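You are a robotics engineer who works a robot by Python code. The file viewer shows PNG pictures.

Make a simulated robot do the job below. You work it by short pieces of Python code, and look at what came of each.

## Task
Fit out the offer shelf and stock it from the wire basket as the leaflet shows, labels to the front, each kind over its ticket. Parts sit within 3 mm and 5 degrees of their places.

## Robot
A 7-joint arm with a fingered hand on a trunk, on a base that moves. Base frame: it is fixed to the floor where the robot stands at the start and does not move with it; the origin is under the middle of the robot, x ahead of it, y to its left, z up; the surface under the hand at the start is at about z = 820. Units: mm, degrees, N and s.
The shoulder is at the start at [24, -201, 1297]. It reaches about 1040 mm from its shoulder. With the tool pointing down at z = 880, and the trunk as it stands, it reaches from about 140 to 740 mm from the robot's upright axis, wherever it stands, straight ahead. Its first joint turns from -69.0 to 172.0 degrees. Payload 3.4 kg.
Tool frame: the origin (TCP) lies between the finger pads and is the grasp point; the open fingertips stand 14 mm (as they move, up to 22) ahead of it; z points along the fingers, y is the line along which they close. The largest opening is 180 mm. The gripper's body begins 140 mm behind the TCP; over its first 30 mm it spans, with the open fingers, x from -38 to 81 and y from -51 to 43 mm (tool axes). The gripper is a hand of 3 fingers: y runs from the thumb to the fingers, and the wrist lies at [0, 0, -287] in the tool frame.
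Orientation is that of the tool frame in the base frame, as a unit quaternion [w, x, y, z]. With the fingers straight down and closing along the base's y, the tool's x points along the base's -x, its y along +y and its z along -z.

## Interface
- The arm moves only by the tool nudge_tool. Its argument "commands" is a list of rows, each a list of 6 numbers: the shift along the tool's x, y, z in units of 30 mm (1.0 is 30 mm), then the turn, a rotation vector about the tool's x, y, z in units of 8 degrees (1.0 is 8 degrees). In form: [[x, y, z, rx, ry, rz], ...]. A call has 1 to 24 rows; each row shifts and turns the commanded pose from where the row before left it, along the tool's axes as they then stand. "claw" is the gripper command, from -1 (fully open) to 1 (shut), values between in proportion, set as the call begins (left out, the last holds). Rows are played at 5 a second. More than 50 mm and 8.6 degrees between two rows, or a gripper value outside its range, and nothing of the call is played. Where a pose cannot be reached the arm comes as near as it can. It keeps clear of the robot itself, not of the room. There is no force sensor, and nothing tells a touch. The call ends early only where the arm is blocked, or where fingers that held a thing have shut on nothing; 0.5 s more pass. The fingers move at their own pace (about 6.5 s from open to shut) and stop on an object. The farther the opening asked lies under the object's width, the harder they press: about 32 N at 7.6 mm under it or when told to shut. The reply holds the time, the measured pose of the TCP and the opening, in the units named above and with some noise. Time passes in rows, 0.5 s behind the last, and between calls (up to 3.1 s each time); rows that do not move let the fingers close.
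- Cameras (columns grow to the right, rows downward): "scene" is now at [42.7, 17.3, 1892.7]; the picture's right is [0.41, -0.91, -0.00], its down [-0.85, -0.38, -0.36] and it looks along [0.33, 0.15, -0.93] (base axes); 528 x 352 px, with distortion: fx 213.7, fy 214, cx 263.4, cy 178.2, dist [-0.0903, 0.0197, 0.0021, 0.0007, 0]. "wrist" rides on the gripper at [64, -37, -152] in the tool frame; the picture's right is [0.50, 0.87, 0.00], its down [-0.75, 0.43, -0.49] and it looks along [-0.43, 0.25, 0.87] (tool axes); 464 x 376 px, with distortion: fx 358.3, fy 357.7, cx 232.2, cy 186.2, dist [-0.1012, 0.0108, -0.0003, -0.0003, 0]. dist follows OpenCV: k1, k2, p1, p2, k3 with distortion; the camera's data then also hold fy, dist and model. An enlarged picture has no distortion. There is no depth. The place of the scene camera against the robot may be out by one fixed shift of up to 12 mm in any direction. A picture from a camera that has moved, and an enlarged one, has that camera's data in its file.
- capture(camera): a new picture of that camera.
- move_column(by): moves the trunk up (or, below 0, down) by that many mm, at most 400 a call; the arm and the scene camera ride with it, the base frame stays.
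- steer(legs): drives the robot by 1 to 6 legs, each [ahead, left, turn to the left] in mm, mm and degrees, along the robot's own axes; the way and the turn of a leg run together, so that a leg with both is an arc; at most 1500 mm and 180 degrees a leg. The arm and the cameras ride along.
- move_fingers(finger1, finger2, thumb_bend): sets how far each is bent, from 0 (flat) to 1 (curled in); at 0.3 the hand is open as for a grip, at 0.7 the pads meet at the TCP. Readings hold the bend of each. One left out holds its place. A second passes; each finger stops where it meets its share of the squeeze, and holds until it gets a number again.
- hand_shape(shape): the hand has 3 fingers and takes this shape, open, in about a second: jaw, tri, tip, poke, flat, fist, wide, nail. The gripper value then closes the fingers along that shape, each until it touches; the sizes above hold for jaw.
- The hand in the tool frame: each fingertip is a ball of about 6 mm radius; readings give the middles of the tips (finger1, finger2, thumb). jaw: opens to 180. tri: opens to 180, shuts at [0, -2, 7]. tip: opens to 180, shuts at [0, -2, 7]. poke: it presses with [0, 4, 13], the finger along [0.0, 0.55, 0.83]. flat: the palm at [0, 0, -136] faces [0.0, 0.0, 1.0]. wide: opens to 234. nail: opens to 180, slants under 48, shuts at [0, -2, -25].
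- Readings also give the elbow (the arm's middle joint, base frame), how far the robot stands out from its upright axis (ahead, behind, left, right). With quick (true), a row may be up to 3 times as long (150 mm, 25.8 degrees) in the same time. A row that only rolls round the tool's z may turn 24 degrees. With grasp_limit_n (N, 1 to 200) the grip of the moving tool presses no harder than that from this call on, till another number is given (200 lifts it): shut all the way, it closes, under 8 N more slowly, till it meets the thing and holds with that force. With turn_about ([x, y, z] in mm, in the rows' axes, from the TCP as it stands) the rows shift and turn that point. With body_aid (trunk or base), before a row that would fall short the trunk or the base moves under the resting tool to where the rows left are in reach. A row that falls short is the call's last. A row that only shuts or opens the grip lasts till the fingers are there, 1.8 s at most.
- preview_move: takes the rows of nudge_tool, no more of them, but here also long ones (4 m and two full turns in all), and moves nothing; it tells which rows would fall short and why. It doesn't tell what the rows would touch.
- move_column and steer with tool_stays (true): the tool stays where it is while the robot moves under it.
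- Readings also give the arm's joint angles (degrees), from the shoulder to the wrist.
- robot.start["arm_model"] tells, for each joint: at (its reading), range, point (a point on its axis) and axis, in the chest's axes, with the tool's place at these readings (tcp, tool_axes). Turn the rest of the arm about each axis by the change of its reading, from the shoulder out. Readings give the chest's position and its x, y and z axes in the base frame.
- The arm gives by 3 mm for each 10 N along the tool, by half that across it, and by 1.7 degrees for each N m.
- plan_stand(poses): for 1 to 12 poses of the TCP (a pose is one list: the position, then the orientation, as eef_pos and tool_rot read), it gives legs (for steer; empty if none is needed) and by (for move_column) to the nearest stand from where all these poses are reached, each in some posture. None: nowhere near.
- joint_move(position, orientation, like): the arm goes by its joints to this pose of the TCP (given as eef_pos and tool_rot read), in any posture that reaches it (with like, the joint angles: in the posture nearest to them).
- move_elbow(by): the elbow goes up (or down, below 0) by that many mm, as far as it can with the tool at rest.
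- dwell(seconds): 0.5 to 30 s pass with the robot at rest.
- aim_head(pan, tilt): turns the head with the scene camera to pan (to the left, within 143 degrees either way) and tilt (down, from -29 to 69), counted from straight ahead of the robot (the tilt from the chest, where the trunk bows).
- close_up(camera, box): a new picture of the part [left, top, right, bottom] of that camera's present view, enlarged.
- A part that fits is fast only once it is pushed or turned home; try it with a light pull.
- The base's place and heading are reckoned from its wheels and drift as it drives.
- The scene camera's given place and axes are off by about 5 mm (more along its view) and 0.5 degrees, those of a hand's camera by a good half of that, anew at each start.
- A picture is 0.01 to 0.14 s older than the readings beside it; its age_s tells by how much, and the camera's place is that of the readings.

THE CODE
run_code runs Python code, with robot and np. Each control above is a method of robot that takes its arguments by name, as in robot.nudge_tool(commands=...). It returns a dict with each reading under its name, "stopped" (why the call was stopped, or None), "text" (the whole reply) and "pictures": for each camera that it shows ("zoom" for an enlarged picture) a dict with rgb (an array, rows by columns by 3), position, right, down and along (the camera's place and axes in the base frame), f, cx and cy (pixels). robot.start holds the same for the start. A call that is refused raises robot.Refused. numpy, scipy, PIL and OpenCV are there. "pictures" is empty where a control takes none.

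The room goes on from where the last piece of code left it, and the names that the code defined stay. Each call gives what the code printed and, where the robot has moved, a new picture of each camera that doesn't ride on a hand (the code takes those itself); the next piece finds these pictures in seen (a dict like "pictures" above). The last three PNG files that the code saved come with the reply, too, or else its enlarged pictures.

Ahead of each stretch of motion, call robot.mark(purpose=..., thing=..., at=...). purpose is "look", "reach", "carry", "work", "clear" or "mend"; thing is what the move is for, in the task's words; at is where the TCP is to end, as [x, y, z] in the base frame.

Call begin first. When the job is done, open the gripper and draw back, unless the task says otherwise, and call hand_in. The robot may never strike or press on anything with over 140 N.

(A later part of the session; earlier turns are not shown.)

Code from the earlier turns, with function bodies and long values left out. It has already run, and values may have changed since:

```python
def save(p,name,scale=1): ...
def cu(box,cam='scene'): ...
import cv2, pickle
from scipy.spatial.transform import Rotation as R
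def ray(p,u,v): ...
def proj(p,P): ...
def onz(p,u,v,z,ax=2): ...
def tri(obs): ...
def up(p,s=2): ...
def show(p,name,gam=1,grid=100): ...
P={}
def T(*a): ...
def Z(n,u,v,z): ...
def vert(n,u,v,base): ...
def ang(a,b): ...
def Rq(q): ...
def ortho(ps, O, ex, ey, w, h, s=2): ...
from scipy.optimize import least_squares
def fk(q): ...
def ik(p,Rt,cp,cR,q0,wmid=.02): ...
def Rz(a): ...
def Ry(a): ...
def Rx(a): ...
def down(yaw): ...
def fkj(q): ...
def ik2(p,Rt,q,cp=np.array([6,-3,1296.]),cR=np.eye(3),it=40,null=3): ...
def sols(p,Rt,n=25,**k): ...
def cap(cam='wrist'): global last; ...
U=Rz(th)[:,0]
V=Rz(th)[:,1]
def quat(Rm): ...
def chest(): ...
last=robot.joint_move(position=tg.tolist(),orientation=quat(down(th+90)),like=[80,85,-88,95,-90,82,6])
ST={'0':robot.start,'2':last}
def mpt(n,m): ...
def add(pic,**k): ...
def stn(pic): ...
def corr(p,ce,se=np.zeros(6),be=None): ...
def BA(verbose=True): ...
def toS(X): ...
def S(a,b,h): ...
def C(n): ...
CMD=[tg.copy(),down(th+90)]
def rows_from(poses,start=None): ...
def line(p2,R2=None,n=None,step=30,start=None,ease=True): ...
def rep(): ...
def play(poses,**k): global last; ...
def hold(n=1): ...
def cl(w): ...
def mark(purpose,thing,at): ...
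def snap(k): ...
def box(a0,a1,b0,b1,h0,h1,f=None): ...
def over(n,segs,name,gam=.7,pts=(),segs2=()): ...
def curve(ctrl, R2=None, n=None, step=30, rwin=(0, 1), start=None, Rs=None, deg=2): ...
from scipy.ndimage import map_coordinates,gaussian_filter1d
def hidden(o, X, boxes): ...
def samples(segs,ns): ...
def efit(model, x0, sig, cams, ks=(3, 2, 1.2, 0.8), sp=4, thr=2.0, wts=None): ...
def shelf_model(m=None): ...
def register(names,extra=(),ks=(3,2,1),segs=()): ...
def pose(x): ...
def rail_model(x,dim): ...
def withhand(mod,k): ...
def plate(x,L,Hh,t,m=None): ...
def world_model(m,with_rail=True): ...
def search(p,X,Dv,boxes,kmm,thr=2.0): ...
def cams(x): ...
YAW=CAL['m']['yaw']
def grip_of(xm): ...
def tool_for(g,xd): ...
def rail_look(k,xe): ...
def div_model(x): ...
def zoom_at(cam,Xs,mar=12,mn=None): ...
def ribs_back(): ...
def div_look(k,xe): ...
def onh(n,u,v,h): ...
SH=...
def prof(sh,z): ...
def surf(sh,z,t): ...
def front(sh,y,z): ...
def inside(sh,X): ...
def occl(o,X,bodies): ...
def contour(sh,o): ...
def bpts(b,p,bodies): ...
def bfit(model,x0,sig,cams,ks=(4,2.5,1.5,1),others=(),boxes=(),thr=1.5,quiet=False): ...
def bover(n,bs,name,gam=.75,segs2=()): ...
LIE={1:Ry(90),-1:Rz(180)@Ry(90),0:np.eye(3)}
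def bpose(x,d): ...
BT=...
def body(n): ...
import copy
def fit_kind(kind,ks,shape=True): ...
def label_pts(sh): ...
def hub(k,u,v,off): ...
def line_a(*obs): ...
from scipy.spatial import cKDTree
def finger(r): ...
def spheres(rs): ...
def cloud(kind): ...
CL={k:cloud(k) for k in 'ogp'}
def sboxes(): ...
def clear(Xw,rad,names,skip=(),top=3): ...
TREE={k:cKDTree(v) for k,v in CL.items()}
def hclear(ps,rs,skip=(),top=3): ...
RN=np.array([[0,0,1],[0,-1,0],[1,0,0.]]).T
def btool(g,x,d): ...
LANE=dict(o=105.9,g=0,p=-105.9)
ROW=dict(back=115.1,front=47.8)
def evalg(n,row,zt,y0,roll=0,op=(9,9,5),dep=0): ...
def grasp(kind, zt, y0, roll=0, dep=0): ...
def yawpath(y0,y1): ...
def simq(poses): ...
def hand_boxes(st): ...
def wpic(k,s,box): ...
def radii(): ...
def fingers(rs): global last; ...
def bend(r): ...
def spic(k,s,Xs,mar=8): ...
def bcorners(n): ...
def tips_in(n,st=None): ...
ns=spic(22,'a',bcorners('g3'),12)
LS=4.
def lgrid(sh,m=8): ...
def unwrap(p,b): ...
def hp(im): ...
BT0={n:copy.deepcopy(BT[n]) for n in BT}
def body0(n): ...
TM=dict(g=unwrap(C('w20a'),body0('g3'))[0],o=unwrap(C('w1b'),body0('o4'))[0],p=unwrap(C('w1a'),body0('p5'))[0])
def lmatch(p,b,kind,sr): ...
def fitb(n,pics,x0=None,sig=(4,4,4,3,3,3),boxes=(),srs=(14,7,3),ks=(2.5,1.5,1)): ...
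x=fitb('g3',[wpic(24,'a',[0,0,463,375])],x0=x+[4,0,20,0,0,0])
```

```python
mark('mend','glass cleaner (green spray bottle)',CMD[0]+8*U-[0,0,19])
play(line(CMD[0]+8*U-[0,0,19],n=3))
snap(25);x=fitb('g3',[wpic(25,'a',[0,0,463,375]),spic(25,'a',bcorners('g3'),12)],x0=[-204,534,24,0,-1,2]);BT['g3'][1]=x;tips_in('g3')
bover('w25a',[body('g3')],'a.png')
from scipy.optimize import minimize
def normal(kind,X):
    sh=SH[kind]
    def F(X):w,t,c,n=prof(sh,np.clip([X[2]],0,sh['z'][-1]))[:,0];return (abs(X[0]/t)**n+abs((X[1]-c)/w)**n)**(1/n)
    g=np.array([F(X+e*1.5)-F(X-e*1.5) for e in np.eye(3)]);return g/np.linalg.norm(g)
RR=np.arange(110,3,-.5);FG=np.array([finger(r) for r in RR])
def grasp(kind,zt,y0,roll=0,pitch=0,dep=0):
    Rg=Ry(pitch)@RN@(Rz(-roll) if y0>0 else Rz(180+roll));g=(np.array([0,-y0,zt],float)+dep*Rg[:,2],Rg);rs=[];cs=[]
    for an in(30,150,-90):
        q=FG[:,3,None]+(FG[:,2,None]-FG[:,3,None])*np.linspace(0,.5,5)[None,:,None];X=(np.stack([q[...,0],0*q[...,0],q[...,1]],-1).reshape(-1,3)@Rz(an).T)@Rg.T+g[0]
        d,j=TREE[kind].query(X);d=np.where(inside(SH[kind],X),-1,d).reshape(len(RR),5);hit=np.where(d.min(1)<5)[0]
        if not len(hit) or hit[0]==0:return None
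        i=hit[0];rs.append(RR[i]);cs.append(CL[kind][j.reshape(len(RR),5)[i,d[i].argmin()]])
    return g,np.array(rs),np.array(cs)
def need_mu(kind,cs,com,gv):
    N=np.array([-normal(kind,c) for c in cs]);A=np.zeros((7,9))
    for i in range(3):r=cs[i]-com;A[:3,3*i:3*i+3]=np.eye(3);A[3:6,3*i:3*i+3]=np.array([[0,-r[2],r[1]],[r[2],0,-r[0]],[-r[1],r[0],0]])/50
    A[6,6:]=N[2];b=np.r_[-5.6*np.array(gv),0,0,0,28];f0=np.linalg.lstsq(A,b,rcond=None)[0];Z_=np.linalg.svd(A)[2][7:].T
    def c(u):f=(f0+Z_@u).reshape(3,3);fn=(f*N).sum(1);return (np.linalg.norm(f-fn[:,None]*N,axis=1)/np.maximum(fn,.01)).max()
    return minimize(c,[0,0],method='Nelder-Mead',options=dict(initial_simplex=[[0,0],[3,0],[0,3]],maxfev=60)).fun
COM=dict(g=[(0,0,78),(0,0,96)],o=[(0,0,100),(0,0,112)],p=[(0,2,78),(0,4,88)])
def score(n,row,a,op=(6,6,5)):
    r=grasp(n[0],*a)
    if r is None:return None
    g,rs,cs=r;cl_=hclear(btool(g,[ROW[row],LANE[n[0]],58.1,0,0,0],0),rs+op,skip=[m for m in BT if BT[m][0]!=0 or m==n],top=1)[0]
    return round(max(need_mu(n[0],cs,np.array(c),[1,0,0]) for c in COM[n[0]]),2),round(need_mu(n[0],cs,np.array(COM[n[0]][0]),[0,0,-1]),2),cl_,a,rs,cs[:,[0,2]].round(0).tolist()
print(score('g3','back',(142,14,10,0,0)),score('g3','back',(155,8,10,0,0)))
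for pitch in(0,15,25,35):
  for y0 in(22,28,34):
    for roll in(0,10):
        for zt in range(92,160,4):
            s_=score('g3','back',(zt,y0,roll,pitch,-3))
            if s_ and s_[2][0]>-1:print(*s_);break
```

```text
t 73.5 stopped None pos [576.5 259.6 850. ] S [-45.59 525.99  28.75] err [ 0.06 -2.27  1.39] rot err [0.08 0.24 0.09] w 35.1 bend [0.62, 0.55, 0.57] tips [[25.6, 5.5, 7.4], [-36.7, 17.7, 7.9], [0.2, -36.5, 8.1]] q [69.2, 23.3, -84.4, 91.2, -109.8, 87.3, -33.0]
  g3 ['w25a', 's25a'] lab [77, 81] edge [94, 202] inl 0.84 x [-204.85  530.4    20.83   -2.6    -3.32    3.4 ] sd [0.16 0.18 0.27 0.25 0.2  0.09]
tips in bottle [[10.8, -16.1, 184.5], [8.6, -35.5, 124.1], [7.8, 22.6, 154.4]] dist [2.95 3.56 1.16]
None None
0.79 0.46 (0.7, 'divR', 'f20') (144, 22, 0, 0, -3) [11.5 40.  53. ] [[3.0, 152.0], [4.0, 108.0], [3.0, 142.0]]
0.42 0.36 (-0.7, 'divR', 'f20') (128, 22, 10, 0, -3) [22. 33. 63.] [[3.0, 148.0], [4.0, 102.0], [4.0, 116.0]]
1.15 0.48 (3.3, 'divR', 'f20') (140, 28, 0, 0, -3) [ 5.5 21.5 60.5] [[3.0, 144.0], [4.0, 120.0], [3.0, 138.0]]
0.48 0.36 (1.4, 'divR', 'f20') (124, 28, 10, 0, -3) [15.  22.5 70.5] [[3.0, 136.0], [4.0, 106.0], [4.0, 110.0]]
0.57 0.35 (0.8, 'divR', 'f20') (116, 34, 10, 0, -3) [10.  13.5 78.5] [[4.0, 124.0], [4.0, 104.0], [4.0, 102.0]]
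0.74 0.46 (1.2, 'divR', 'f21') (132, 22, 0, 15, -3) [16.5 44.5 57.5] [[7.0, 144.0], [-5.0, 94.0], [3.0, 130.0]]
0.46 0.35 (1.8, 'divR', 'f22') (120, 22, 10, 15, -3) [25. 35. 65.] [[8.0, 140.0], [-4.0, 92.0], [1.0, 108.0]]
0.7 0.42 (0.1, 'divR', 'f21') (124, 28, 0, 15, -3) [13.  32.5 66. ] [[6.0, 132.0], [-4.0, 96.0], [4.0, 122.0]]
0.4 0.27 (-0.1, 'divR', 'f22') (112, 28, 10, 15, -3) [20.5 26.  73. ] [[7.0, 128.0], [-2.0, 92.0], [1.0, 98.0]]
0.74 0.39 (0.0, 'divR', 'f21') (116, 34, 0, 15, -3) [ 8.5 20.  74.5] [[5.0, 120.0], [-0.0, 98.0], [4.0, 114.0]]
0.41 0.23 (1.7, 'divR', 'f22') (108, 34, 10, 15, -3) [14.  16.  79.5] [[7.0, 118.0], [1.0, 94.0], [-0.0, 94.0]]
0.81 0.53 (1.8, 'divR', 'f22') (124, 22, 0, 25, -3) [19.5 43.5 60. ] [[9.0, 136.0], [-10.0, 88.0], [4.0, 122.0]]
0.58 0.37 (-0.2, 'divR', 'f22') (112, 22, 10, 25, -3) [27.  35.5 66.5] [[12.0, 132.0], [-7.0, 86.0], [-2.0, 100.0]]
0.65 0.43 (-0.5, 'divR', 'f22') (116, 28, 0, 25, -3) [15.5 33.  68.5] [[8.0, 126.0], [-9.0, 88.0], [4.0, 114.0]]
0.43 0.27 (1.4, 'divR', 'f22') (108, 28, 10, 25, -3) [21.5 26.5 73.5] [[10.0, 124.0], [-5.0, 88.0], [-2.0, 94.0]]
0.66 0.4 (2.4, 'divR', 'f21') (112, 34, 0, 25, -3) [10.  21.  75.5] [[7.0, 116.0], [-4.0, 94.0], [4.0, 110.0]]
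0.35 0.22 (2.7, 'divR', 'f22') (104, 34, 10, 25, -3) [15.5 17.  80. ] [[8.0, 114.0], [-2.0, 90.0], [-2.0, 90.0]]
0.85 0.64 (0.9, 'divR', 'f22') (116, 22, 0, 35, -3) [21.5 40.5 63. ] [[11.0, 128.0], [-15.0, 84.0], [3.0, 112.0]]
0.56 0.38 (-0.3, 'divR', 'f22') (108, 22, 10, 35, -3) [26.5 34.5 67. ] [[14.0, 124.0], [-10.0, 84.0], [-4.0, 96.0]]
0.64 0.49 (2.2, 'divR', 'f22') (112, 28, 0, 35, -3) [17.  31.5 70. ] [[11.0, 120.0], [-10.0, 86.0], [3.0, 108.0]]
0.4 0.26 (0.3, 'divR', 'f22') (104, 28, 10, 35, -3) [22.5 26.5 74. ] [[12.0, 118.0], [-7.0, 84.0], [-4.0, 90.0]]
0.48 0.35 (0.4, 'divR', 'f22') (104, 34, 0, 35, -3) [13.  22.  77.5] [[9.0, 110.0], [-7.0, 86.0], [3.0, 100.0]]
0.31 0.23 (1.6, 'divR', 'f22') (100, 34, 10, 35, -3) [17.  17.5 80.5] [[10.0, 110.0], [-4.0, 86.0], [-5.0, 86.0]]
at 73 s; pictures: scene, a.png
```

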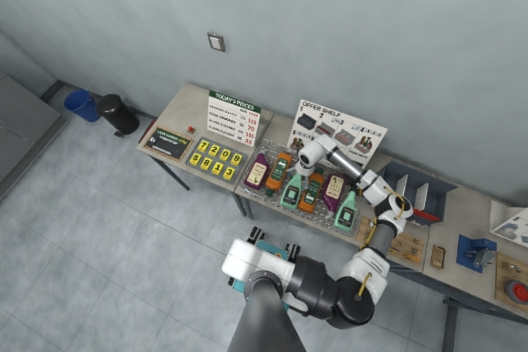

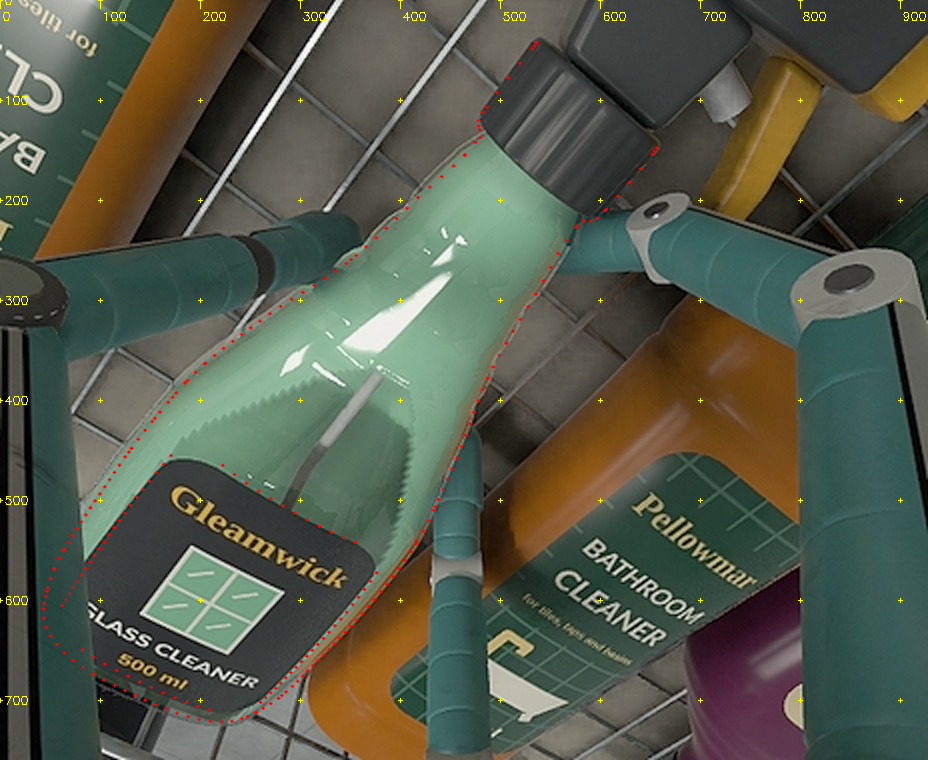

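```python
play(line(CMD[0]+6*V+3*U,Rz(-4)@CMD[1],n=2))
fingers([35,49,47])
snap(26);x=fitb('g3',[wpic(26,'a',[0,0,463,375]),spic(26,'a',np.r_[bcorners('o2'),bcorners('o4')],5)],x0=[-202,539,24,0,-1,1]);BT['g3'][1]=x;tips_in('g3')
for n in('o2','o4'):fitb(n,['s26a'],sig=(3,3,.3,.5,.3,1))
bover('s26a',[body(n) for n in('g3','o2','o4')],'a.png')
def pickinfo(n,a,op):
    g,rs,cs=grasp(n[0],*a);xb=np.array(BT[n][1]);xb[2]=HM[n[0]];xb[3:5]=0;ps=btool(g,xb,BT[n][0])
    X,Rr,N=spheres(rs+op);Xw=X@ps[1].T+ps[0]
    print(rs,[clear(Xw[i*36:i*36+36],Rr[i*36:i*36+36],N[i*36:i*36+36],top=2) for i in range(3)]);return g,rs,ps
HM=dict(g=26,o=26.4,p=27.3)
g,rs,pg=pickinfo('g3',(112,28,10,15,-2),(7,7,4));print(simq(line(*pg))[-1])
```

```text
t 74.4 stopped None pos [579.9 267.5 848.5] S [-41.44 533.53  27.25] err [ 1.06 -0.63 -0.11] rot err [0.1  0.13 0.28] w 34.4 bend [0.62, 0.55, 0.57] tips [[24.1, 5.0, 6.9], [-36.6, 17.0, 6.2], [0.2, -36.5, 8.1]] q [69.1, 22.3, -84.0, 90.2, -110.2, 87.6, -29.3]
t 75.8 stopped None pos [579.7 267.6 848.1] S [-41.63 533.65  26.85] err [ 0.86 -0.53 -0.51] rot err [0.23 0.02 0.05] w 54.5 bend [0.58, 0.51, 0.53] tips [[29.8, 16.1, 8.2], [-42.2, 24.4, 8.0], [0.1, -46.3, 7.9]] q [69.0, 22.3, -84.0, 90.2, -110.2, 87.5, -29.1]
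   radii [33.87 48.75 46.3 ] asked [35, 49, 47]
  g3 ['w26a', 's26a'] lab [77, 81] edge [98, 211] inl 0.7 x [-202.81  547.77   22.05   -2.29   -0.74   -0.3 ] sd [0.16 0.19 0.26 0.33 0.19 0.08]
tips in bottle [[7.0, -25.8, 192.6], [6.6, -42.0, 121.9], [3.6, 32.9, 156.2]] dist [ 3.78  8.49 10.5 ]
  o2 ['s26a'] lab [127] edge [279] inl 0.96 x [ 58.16 640.72  26.34  -0.44   0.1    0.01] sd [0.25 0.19 0.29 0.28 0.19 0.07]
  o4 ['s26a'] lab [129] edge [251] inl 0.98 x [-188.57  445.9    26.4    -0.19   -0.      0.17] sd [0.14 0.16 0.29 0.28 0.15 0.07]
[20.5 26.  73. ] [[(2.1, 'g3', 'f12'), (4.7, 'table', 'f12')], [(2.1, 'g3', 'f22'), (5.4, 'o4', 'f22')], [(-1.2, 'o2', 'th2'), (1.8, 'g3', 'th2')]]
[  68.   23.  -85.   85.  -98.   91.  -38.    0.  502.  -85. 1158.]
at 76 s; pictures: scene, a.png
```

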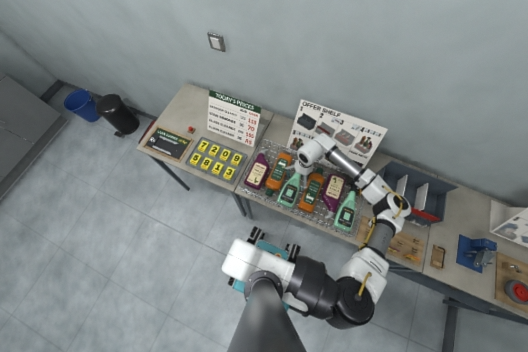

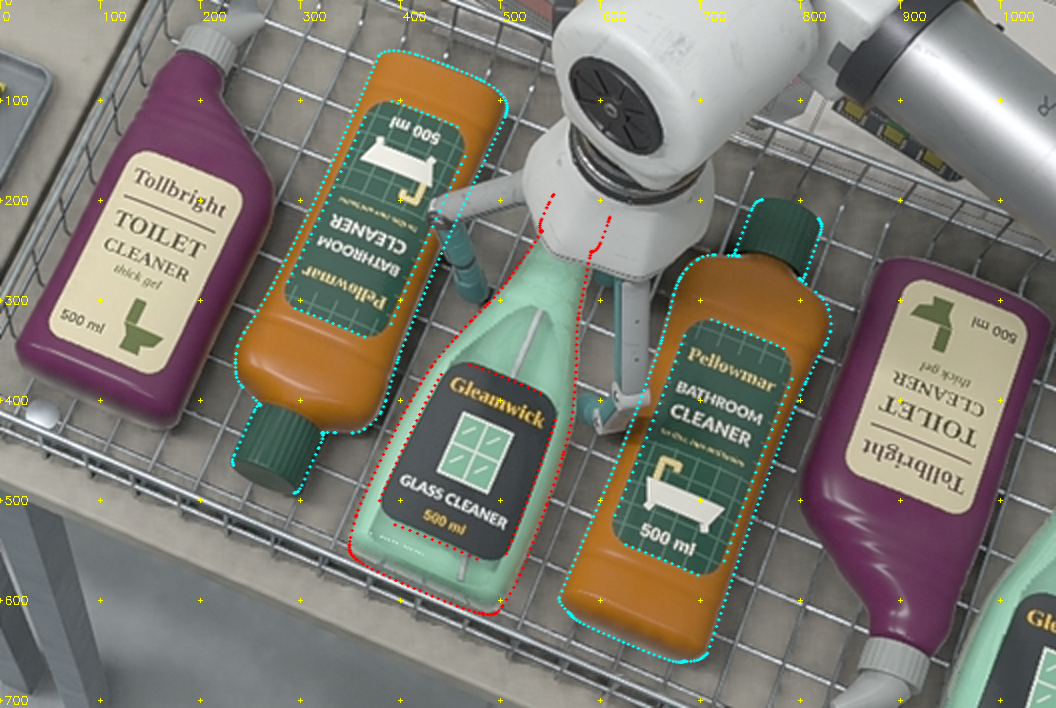

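```python
sh0=copy.deepcopy(SH['g']);sh0['t']=np.array([19,22,24.5,25.5,25.5,24.5,21.5,18.3,16.6,14,15.7,15.8]);K=len(sh0['z'])
def mk(y):
    sh=dict(sh0);sh['w']=sh0['w']+y[:K];sh['t']=sh0['t']+y[K:2*K];sh['lab']=sh0['lab']+y[2*K:2*K+3];sh['n']=2+(sh0['n']-2)*(1+y[-1]);return sh
CS2=[C(n) for n in['w0k1','w0k2','w1a','w1b','w1c','w2k','s19m1','s19m2','w20a','w20b']]
x=bfit(lambda x:[(mk(x[12:]),*bpose(x[6*i:6*i+6],1)) for i in(0,1)],np.r_[-199.3,542.3,27.7,0,0,0,-199.6,251,27.3,0,0,0,np.zeros(2*K+4)],[2,2,.1,.1,.03,.5]*2+[1]*K+[.15]*K+[2,2,2,.4],lambda x:CS2,ks=(3,2,1.2),others=[body0(n) for n in BT if n[0]!='g'],quiet=True)
SH['g']=mk(x[12:]);BT0['g3'][1]=x[:6];BT0['g6'][1]=x[6:12];BT['g6'][1]=x[6:12];print(x[:12],{k:np.round(v,1) for k,v in SH['g'].items()})
CL['g']=cloud('g');TREE['g']=cKDTree(CL['g']);TM['g']=unwrap(C('w20a'),body0('g3'))[0]
fitb('g3',['w21a'],x0=BT0['g3'][1]);fitb('g3',['w26a']);fitb('g3',['s26a'],x0=[-202,547,27.7,0,0,0],sig=(3,3,.3,.5,.3,1));x=fitb('g3',['w26a','s26a']);BT['g3'][1]=x
bover('w26a',[body('g3')],'a.png');bover('w2k',[body0('g6')],'b.png');bover('w1b',[body0('g3')],'c.png')
```

```text
n [65, 268, 123, 125, 143, 235, 19, 172, 239, 271, 12, 99, 267, 195, 142, 9] med 0.96 inl 0.83
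[-199.78  542.27   27.36   -0.92    0.01    0.09 -199.96  250.73   26.51   -0.07    0.01    0.01] {'z': array([  0. ,   1.5,   7. ,  25. ,  70. , 100. , 130. , 160. , 180. , 200. , 203. , 221. ]), 'w': array([36.7, 39.1, 40.9, 43.2, 42.2, 39.2, 31.3, 21.3, 17.5, 14.1, 16.4, 15.9]), 't': array([19. , 22.1, 24.4, 25.3, 25.7, 24.8, 21.4, 18.2, 16.6, 14. , 15.7, 15.8]), 'c': array([0., 0., 0., 0., 0., 0., 0., 0., 0., 0., 0., 0.]), 'n': array([2.9, 2.9, 2.9, 2.9, 2.9, 2.7, 2.5, 2.2, 2. , 2. , 2. , 2. ]), 'lab': array([ 32.7,  15.2, 107. ])}
  g3 ['w21a'] lab [85] edge [107] inl 0.93 x [-199.25  544.95   26.15   -0.81   -0.42    0.12] sd [0.21 0.17 0.24 0.25 0.16 0.07]
  g3 ['w26a'] lab [85] edge [97] inl 0.92 x [-201.57  550.37   25.74   -0.38   -0.41   -0.89] sd [0.28 0.2  0.25 0.29 0.17 0.07]
  g3 ['s26a'] lab [84] edge [210] inl 0.93 x [-203.53  548.49   27.69   -0.43   -0.     -1.02] sd [0.15 0.22 0.3  0.35 0.26 0.14]
  g3 ['w26a', 's26a'] lab [85, 84] edge [96, 215] inl 0.71 x [-202.95  548.28   24.65   -1.95   -0.24   -0.39] sd [0.15 0.21 0.25 0.31 0.19 0.08]
at 76 s; pictures: a.png, b.png, c.png
```

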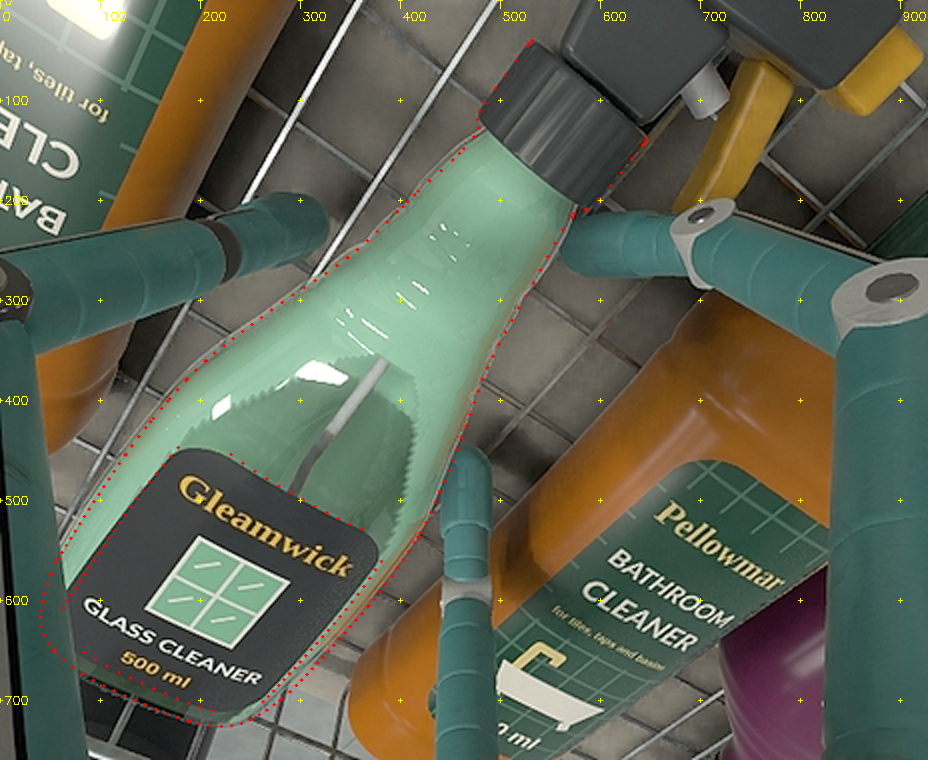

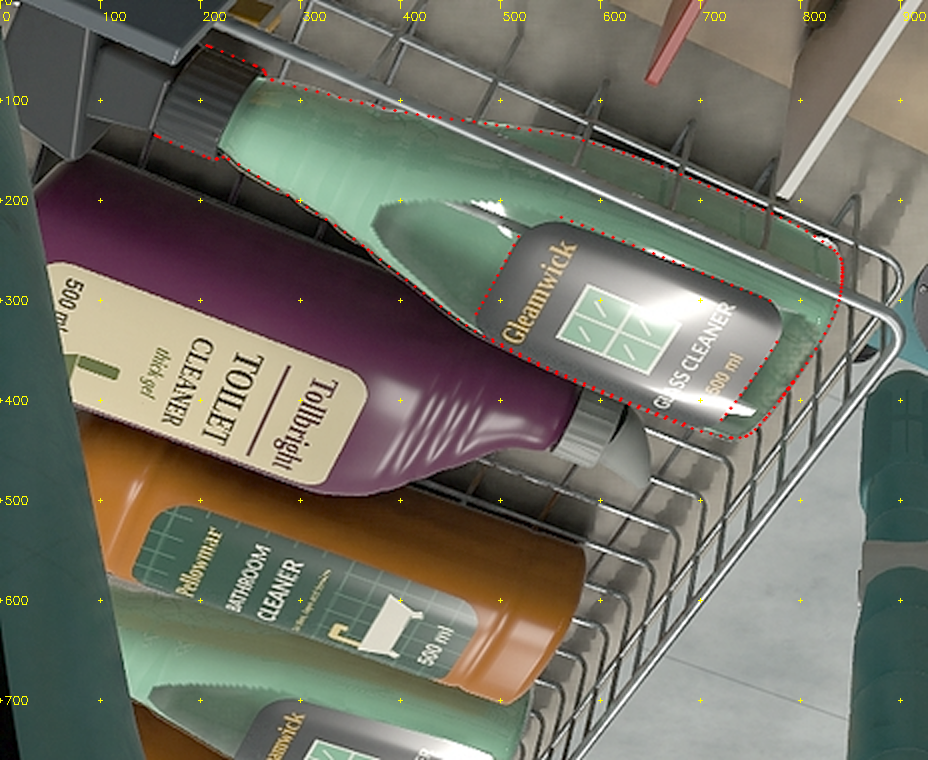

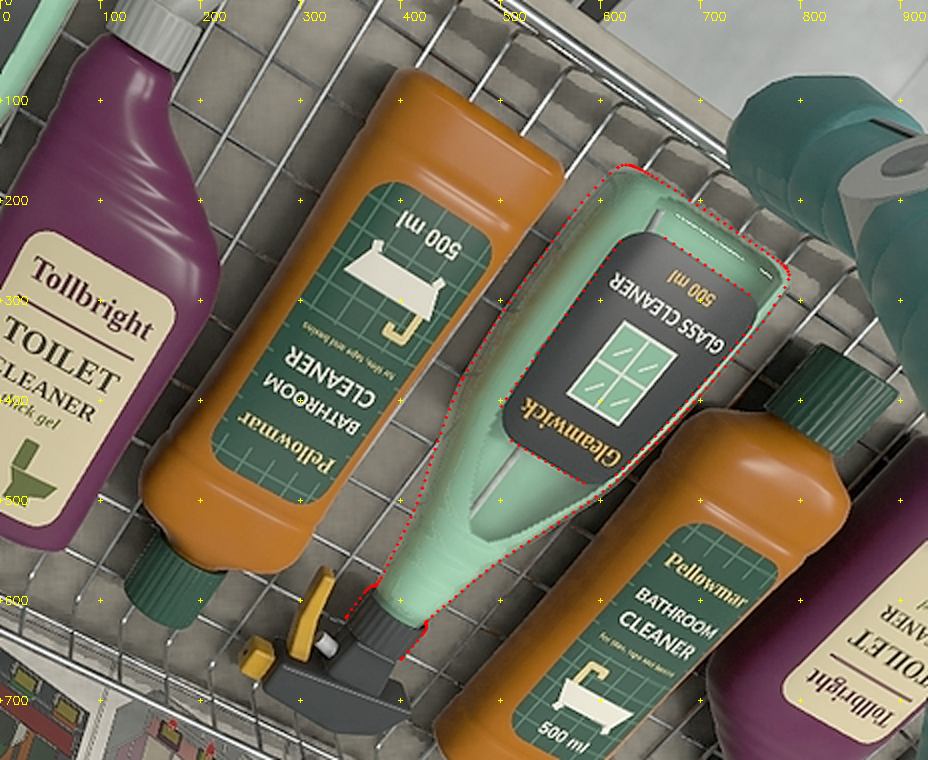

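```python
BT['g3'][1]=np.array([-203.2,548.5,27,0,0,-.95]);HM['g']=27
g,rs,pg=pickinfo('g3',(112,28,10,15,-2),(7,7,3));pg=(pg[0]+.7*U+V,pg[1])
mark('reach','glass cleaner (green spray bottle)',pg[0])
pre=pg[0]-46*pg[1][:,2]
play(curve([CMD[0]+[0,0,52],pre],pg[1],step=18,rwin=(.3,1)))
fingers(rs+[7,7,3])
if np.abs(radii()-rs-[7,7,3]).max()>2:last=robot.dwell(seconds=.5);print(radii())
play(line(*pg,n=5))
snap(27);x=fitb('g3',[wpic(27,'a',[0,0,463,375])]);BT['g3'][1]=x;tips_in('g3');bover('w27a',[body('g3')],'a.png')
```

```text
[20.5 27.  73.5] [[(2.6, 'g3', 'f12'), (5.7, 'table', 'f12')], [(2.0, 'g3', 'f22'), (5.1, 'o4', 'f22')], [(-0.3, 'o2', 'th2'), (1.0, 'g3', 'th2')]]
t 77.1 stopped None pos [545.1 250.2 896.4] S [-77.75 519.67  75.15] err [0.78 0.31 1.78] rot err [0.07 0.2  0.  ] w 56.9 bend [0.57, 0.51, 0.52] tips [[31.2, 18.7, 7.1], [-43.5, 25.0, 7.9], [-0.7, -46.7, 6.8]] q [70.3, 22.6, -80.8, 85.4, -95.6, 96.5, -37.3]
t 78.0 stopped None pos [544.6 249.9 896.4] S [-78.28 519.42  75.15] err [0.28 0.01 1.78] rot err [0.07 0.2  0.  ] w 78.6 bend [0.6, 0.57, 0.39] tips [[24.9, 14.1, 7.3], [-30.9, 18.0, 8.1], [-0.2, -76.2, 7.3]] q [70.3, 22.6, -80.8, 85.4, -95.5, 96.6, -37.3]
   radii [28.62 35.76 76.2 ] asked [27.5 34.  76.5]
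t 79.6 stopped None pos [532.7 249.6 851.6] S [-90.15 520.27  30.35] err [0.25 0.66 1.42] rot err [0.07 0.2  0.  ] w 78.6 bend [0.6, 0.57, 0.39] tips [[24.9, 14.1, 7.3], [-30.9, 18.0, 8.1], [-0.2, -76.2, 7.3]] q [66.8, 22.7, -82.8, 85.3, -98.4, 93.0, -37.6]
  g3 ['w27a'] lab [84] edge [142] inl 0.93 x [-203.02  549.94   25.85   -0.2    -0.61   -1.05] sd [0.24 0.15 0.24 0.22 0.17 0.08]
tips in bottle [[11.2, -37.1, 137.4], [-2.7, -50.7, 85.0], [-0.2, 47.4, 98.4]] dist [9.46 9.66 7.88]
at 80 s; pictures: scene, a.png
```

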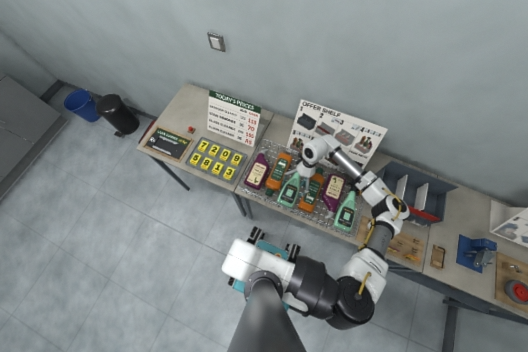

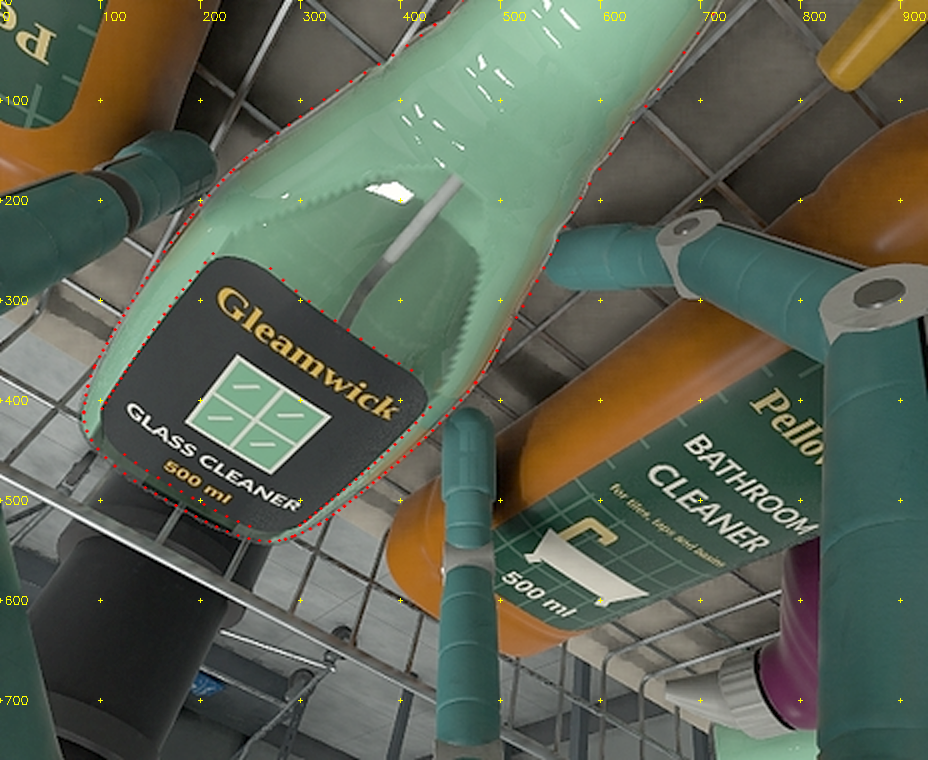

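```python
fingers(rs-[2,2,12])
snap(28);x=fitb('g3',[wpic(28,'a',[0,0,463,375])]);BT['g3'][1]=x;tips_in('g3');bover('w28a',[body('g3')],'a.png');print(last['text'])
```

```text
t 80.9 stopped None pos [531.8 247.5 850.3] S [-91.25 518.27  29.05] err [-0.65 -1.44  0.12] rot err [-0.17  0.28  0.03] w 64.1 bend [0.63, 0.6, 0.45] tips [[18.4, 10.4, 7.6], [-24.1, 15.7, 8.1], [0.0, -65.4, 6.6]] q [66.9, 22.7, -82.9, 85.1, -98.5, 93.1, -37.5]
   radii [21.14 28.76 65.4 ] asked [18.5 25.  61.5]
  g3 ['w28a'] lab [84] edge [154] inl 0.9 x [-200.87  540.32   27.57    2.69   -0.41    1.11] sd [0.26 0.15 0.21 0.21 0.15 0.08]
tips in bottle [[10.5, -32.4, 126.0], [-0.6, -43.0, 86.1], [4.7, 40.5, 98.7]] dist [1.8  2.05 1.47]
time_s: 80.9
eef_pos: [531.8, 247.5, 850.3]
tool_rot: [-0.005, 0.983, 0.126, -0.133]
width: 64.1
shape: fingers
bend: [0.63, 0.6, 0.45]
fingertips: [[18.4, 10.4, 7.6], [-24.1, 15.7, 8.1], [0.0, -65.4, 6.6]]
joint angles: [66.9, 22.7, -82.9, 85.1, -98.5, 93.1, -37.5]
elbow: [498.9, -81.3, 1151.2]
trunk travel left (down, up): [-403.0, 140.0]
robot x, y, heading: [109.6, 205.0, 5.5]
stands out: [613.0, 290.0, 265.0, 398.0]
chest position: [119.2, 200.5, 1298.1]
chest axes: [[0.9956, 0.0922, -0.0172], [-0.0921, 0.9957, 0.0028], [0.0173, -0.0012, 0.9998]]
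head pan, tilt: [24.0, 68.8]
at 81 s; pictures: scene, a.png
```

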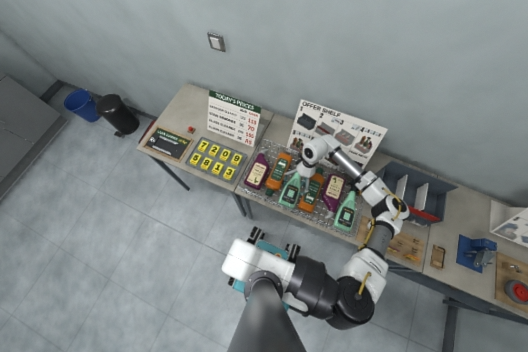

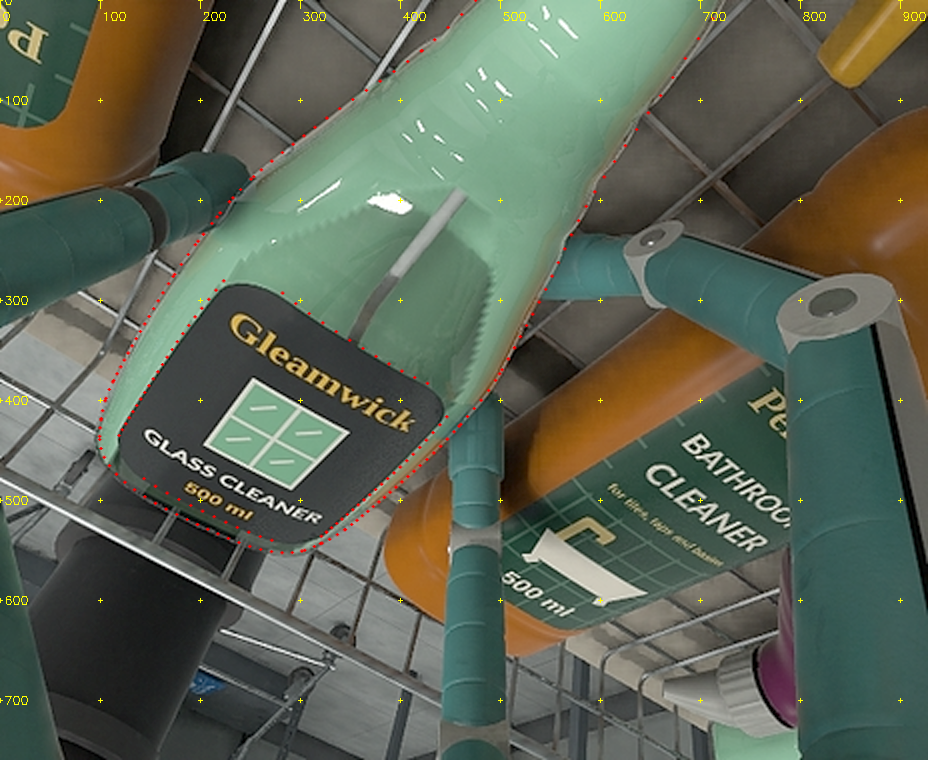

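```python
def hold_rel(n):
    sh,Rm,p=body(n);return Rm.T@(CMD[0]-p),Rm.T@CMD[1]
def predict(n,g,d):
    Rm=CMD[1]@g[1].T;p=CMD[0]-Rm@g[0];BT[n]=[d,np.r_[toS(p),np.degrees(R.from_matrix(Rz(YAW).T@Rm@LIE[d].T).as_rotvec())]];print('  predicted',BT[n][1])
G=hold_rel('g3')
mark('carry','glass cleaner (green spray bottle)',S(115,-28,170))
play(line(CMD[0]+2*U+[0,0,40],n=4));predict('g3',G,1)
snap(29);x=fitb('g3',[wpic(29,'a',[0,0,463,375])]);BT['g3'][1]=x;tips_in('g3');bover('w29a',[body('g3')],'a.png')
```

```text
t 82.2 stopped None pos [533.9 249.  891.7] S [-89.02 519.56  70.45] err [-0.54 -0.13  1.52] rot err [-0.17  0.28  0.03] w 59.5 bend [0.66, 0.62, 0.45] tips [[14.9, 7.3, 6.8], [-19.9, 12.8, 6.7], [0.0, -65.4, 6.6]] q [69.8, 23.1, -81.2, 87.5, -95.9, 96.2, -35.7]
  predicted [-198.87  540.32   67.57    2.69   -0.41    1.11]
  g3 ['w29a'] lab [2] edge [85] inl 0.64 x [-197.39  541.56   67.7     4.03   -0.45    2.05] sd [0.39 0.23 0.59 0.52 0.37 0.13]
tips in bottle [[6.9, -31.7, 120.8], [-3.0, -40.8, 88.2], [4.4, 38.9, 98.1]] dist [1.83 0.39 0.68]
at 82 s; pictures: scene, a.png
```

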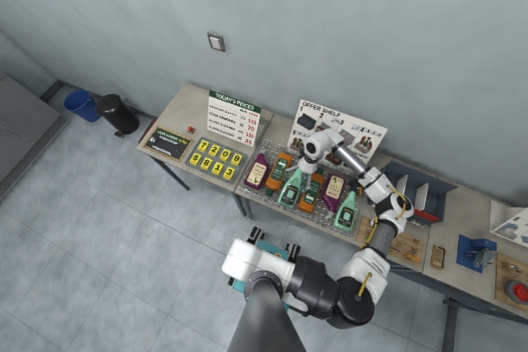

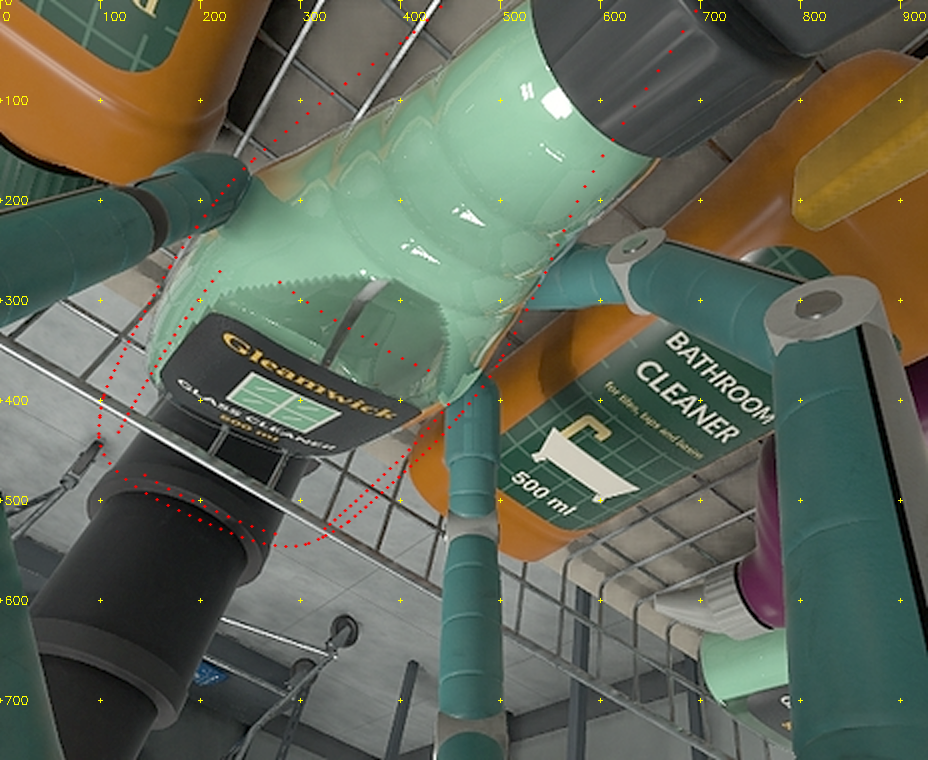

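```python
BT['g3'][1]=np.array([-190,541,27,0,-25,1.]);ns=spic(29,'a',bcorners('g3'),10)
fitb('g3',['w29a'],sig=(8,8,8,6,8,5));x=fitb('g3',['w29a',ns],sig=(8,8,8,6,8,5));BT['g3'][1]=x;x=fitb('g3',['w29a',ns],sig=(8,8,8,6,8,5));BT['g3'][1]=x;tips_in('g3');bover('w29a',[body('g3')],'a.png');bover(ns,[body('g3')],'b.png')
sh,Rm,p=body('g3');print('lowest',toS(CL['g']@Rm.T+p).min(0))
n=wpic(29,'b',[40,40,330,270]);over(n,[],'c.png',pts=np.array(last['fingertips'])@Rq(last['tool_rot']).T+last['eef_pos'])
```

```text
g3 ['w29a'] lab [76] edge [193] inl 0.87 x [-199.05  546.18   24.27    8.87  -22.65    1.  ] sd [0.28 0.14 0.17 0.22 0.1  0.06]
  g3 ['w29a', 's29a'] lab [79, 84] edge [190, 192] inl 0.89 x [-200.03  545.74   23.95    8.51  -22.32    0.97] sd [0.12 0.13 0.13 0.21 0.07 0.05]
  g3 ['w29a', 's29a'] lab [79, 84] edge [190, 192] inl 0.89 x [-200.04  545.76   23.95    8.55  -22.31    0.97] sd [0.12 0.13 0.13 0.21 0.07 0.05]
tips in bottle [[9.7, -31.2, 129.2], [-12.3, -39.3, 102.8], [3.9, 39.6, 107.8]] dist [1.64 2.65 1.99]
lowest [-207.69  494.08    2.11]
at 82 s; pictures: a.png, b.png, c.png
```

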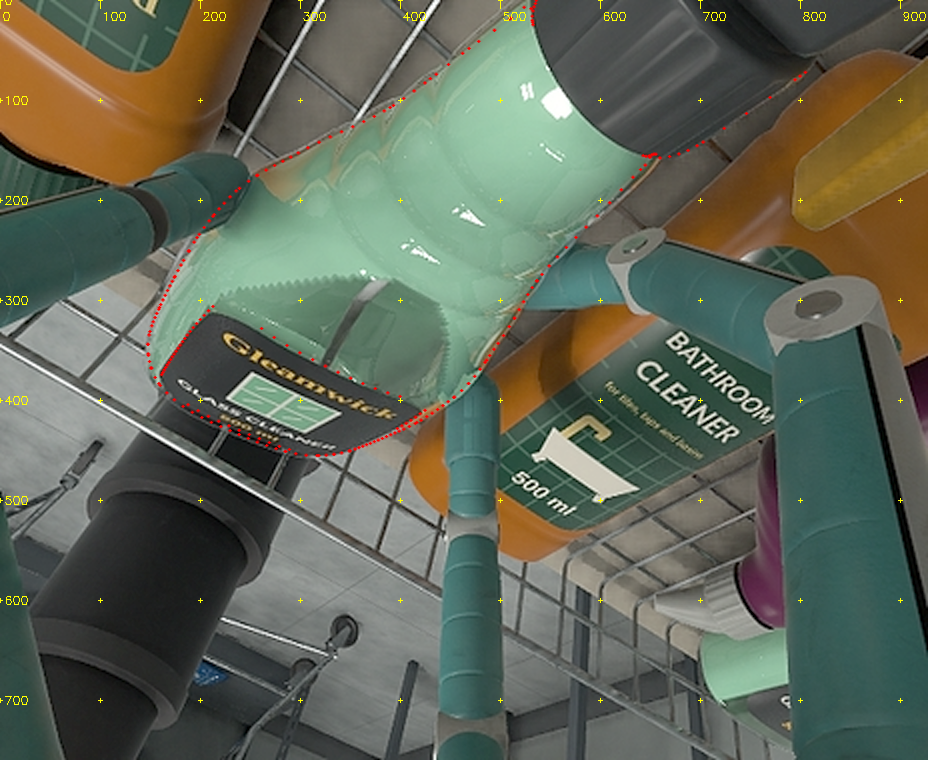

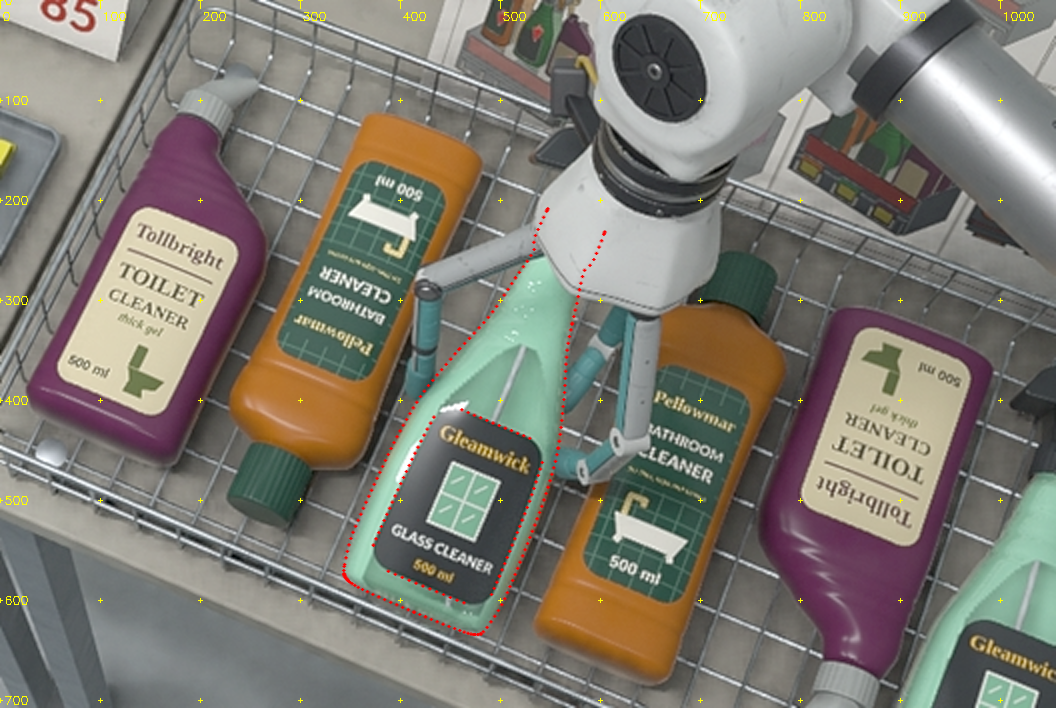

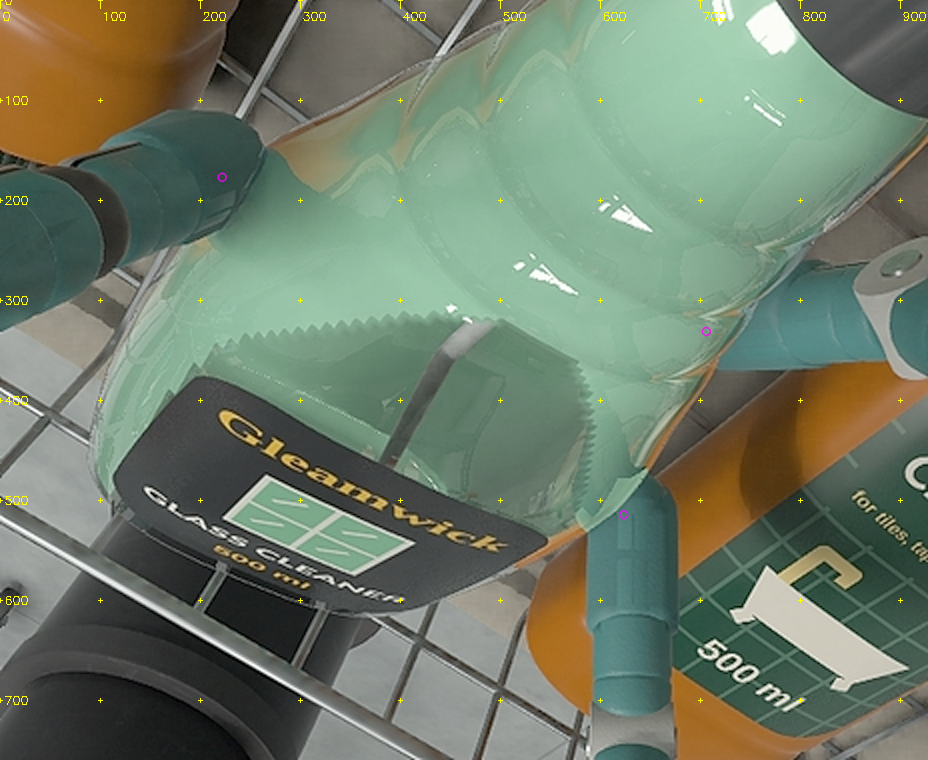

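```python
mark('mend','glass cleaner (green spray bottle)',CMD[0]+9*U-[0,0,39])
play(line(CMD[0]+9*U-[0,0,39],n=5))
snap(30);x=fitb('g3',[wpic(30,'a',[0,0,463,375])],x0=[-201,543,27,2,-1,1]);BT['g3'][1]=x;tips_in('g3')
if abs(x[4])<5:
    fingers([30,37,75])
    snap(31);x=fitb('g3',[wpic(31,'a',[0,0,463,375])]);BT['g3'][1]=x;tips_in('g3');bover('w31a',[body('g3')],'a.png')
    print(fitb('g3',[spic(31,'a',np.r_[bcorners('o2'),bcorners('o4')],5)],x0=np.r_[x[:2],27.5,0,0,x[5]],sig=(3,3,.3,.5,.3,2)))
for a in[(184,-7,0,0,-6),(184,-8,5,0,-6),(184,-10,5,0,-6)]:
    g,rs,cs=grasp('g',*a);print(a,rs,cs.round(0).tolist(),need_mu('g',cs,np.array([0,0,78]),[.26,0,-.97]))
    for r0 in(38,42):pickinfo('g3',a,r0-rs)
```

```text
t 83.6 stopped None pos [543.2 249.7 853.9] S [-79.69 519.36  32.65] err [-0.2  -0.3   2.72] rot err [ 0.08  0.78 -0.23] w 61.2 bend [0.65, 0.63, 0.45] tips [[15.5, 6.7, 7.8], [-18.0, 13.2, 6.4], [0.1, -67.9, 6.2]] q [67.4, 22.2, -82.5, 82.9, -97.7, 93.4, -39.1]
  g3 ['w30a'] lab [84] edge [129] inl 0.92 x [-197.82  545.04   28.26    8.92   -0.91    0.91] sd [0.26 0.15 0.25 0.22 0.17 0.08]
tips in bottle [[4.8, -32.9, 131.1], [-7.3, -42.3, 100.6], [6.2, 39.4, 107.2]] dist [2.2  3.63 2.11]
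t 85.0 stopped None pos [543.5 248.6 852.9] S [-79.5  518.23  31.65] err [ 0.1  -1.4   1.72] rot err [ 0.19  0.22 -0.01] w 79.8 bend [0.59, 0.56, 0.39] tips [[27.3, 14.7, 6.3], [-31.9, 18.7, 6.4], [0.4, -76.0, 6.5]] q [67.3, 22.4, -82.6, 83.5, -98.1, 93.0, -38.9]
   radii [31.01 36.98 76.  ] asked [30, 37, 75]
  g3 ['w31a'] lab [84] edge [137] inl 0.94 x [-198.38  546.64   26.28   -0.33   -0.49    1.46] sd [0.24 0.18 0.25 0.24 0.17 0.09]
tips in bottle [[9.9, -42.2, 144.4], [-5.4, -54.2, 88.3], [-2.1, 44.0, 107.3]] dist [16.03 13.54  6.01]
  g3 ['s31a'] lab [84] edge [211] inl 0.92 x [-200.42  546.17   27.43   -0.33   -0.29    1.32] sd [0.15 0.21 0.3  0.34 0.27 0.13]
[-200.42  546.17   27.43   -0.33   -0.29    1.32]
(184, -7, 0, 0, -6) [54.5 65.5 28.5] [[1.0, 29.0, 136.0], [1.0, 35.0, 240.0], [1.0, -17.0, 184.0]] 0.3137097325768418
[54.5 65.5 28.5] [[(-4.7, 'g3', 'f12'), (16.2, 'o2', 'f12')], [(3.1, 'g3', 'f22'), (13.5, 'o2', 'f22')], [(4.3, 'g3', 'th2'), (16.2, 'table', 'th2')]]
[54.5 65.5 28.5] [[(-4.0, 'g3', 'f12'), (15.1, 'o2', 'f12')], [(3.5, 'g3', 'f22'), (12.0, 'o2', 'f22')], [(4.3, 'g3', 'th2'), (14.0, 'o4', 'th2')]]
(184, -8, 5, 0, -6) [33.5 75.  30. ] [[1.0, 22.0, 156.0], [1.0, 35.0, 251.0], [1.0, -17.0, 180.0]] 0.3156953641291208
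[33.5 75.  30. ] [[(-0.5, 'g3', 'f12'), (11.9, 'o2', 'f12')], [(1.2, 'g3', 'f22'), (16.1, 'o2', 'f22')], [(5.6, 'g3', 'th2'), (16.2, 'table', 'th2')]]
[33.5 75.  30. ] [[(0.5, 'g3', 'f12'), (10.4, 'o2', 'f12')], [(1.5, 'g3', 'f22'), (14.8, 'o2', 'f22')], [(8.3, 'g3', 'th2'), (15.5, 'o4', 'th2')]]
(184, -10, 5, 0, -6) [28.  70.5 32. ] [[1.0, 21.0, 160.0], [1.0, 35.0, 248.0], [1.0, -17.0, 180.0]] 0.30653479666288774
[28.  70.5 32. ] [[(1.3, 'g3', 'f12'), (10.2, 'o2', 'f12')], [(3.2, 'g3', 'f22'), (14.4, 'o2', 'f22')], [(3.7, 'g3', 'th2'), (16.2, 'table', 'th2')]]
[28.  70.5 32. ] [[(2.4, 'g3', 'f12'), (8.5, 'o2', 'f12')], [(1.5, 'g3', 'f22'), (12.8, 'o2', 'f22')], [(7.5, 'g3', 'th2'), (16.2, 'table', 'th2')]]
at 85 s; pictures: scene, a.png
```

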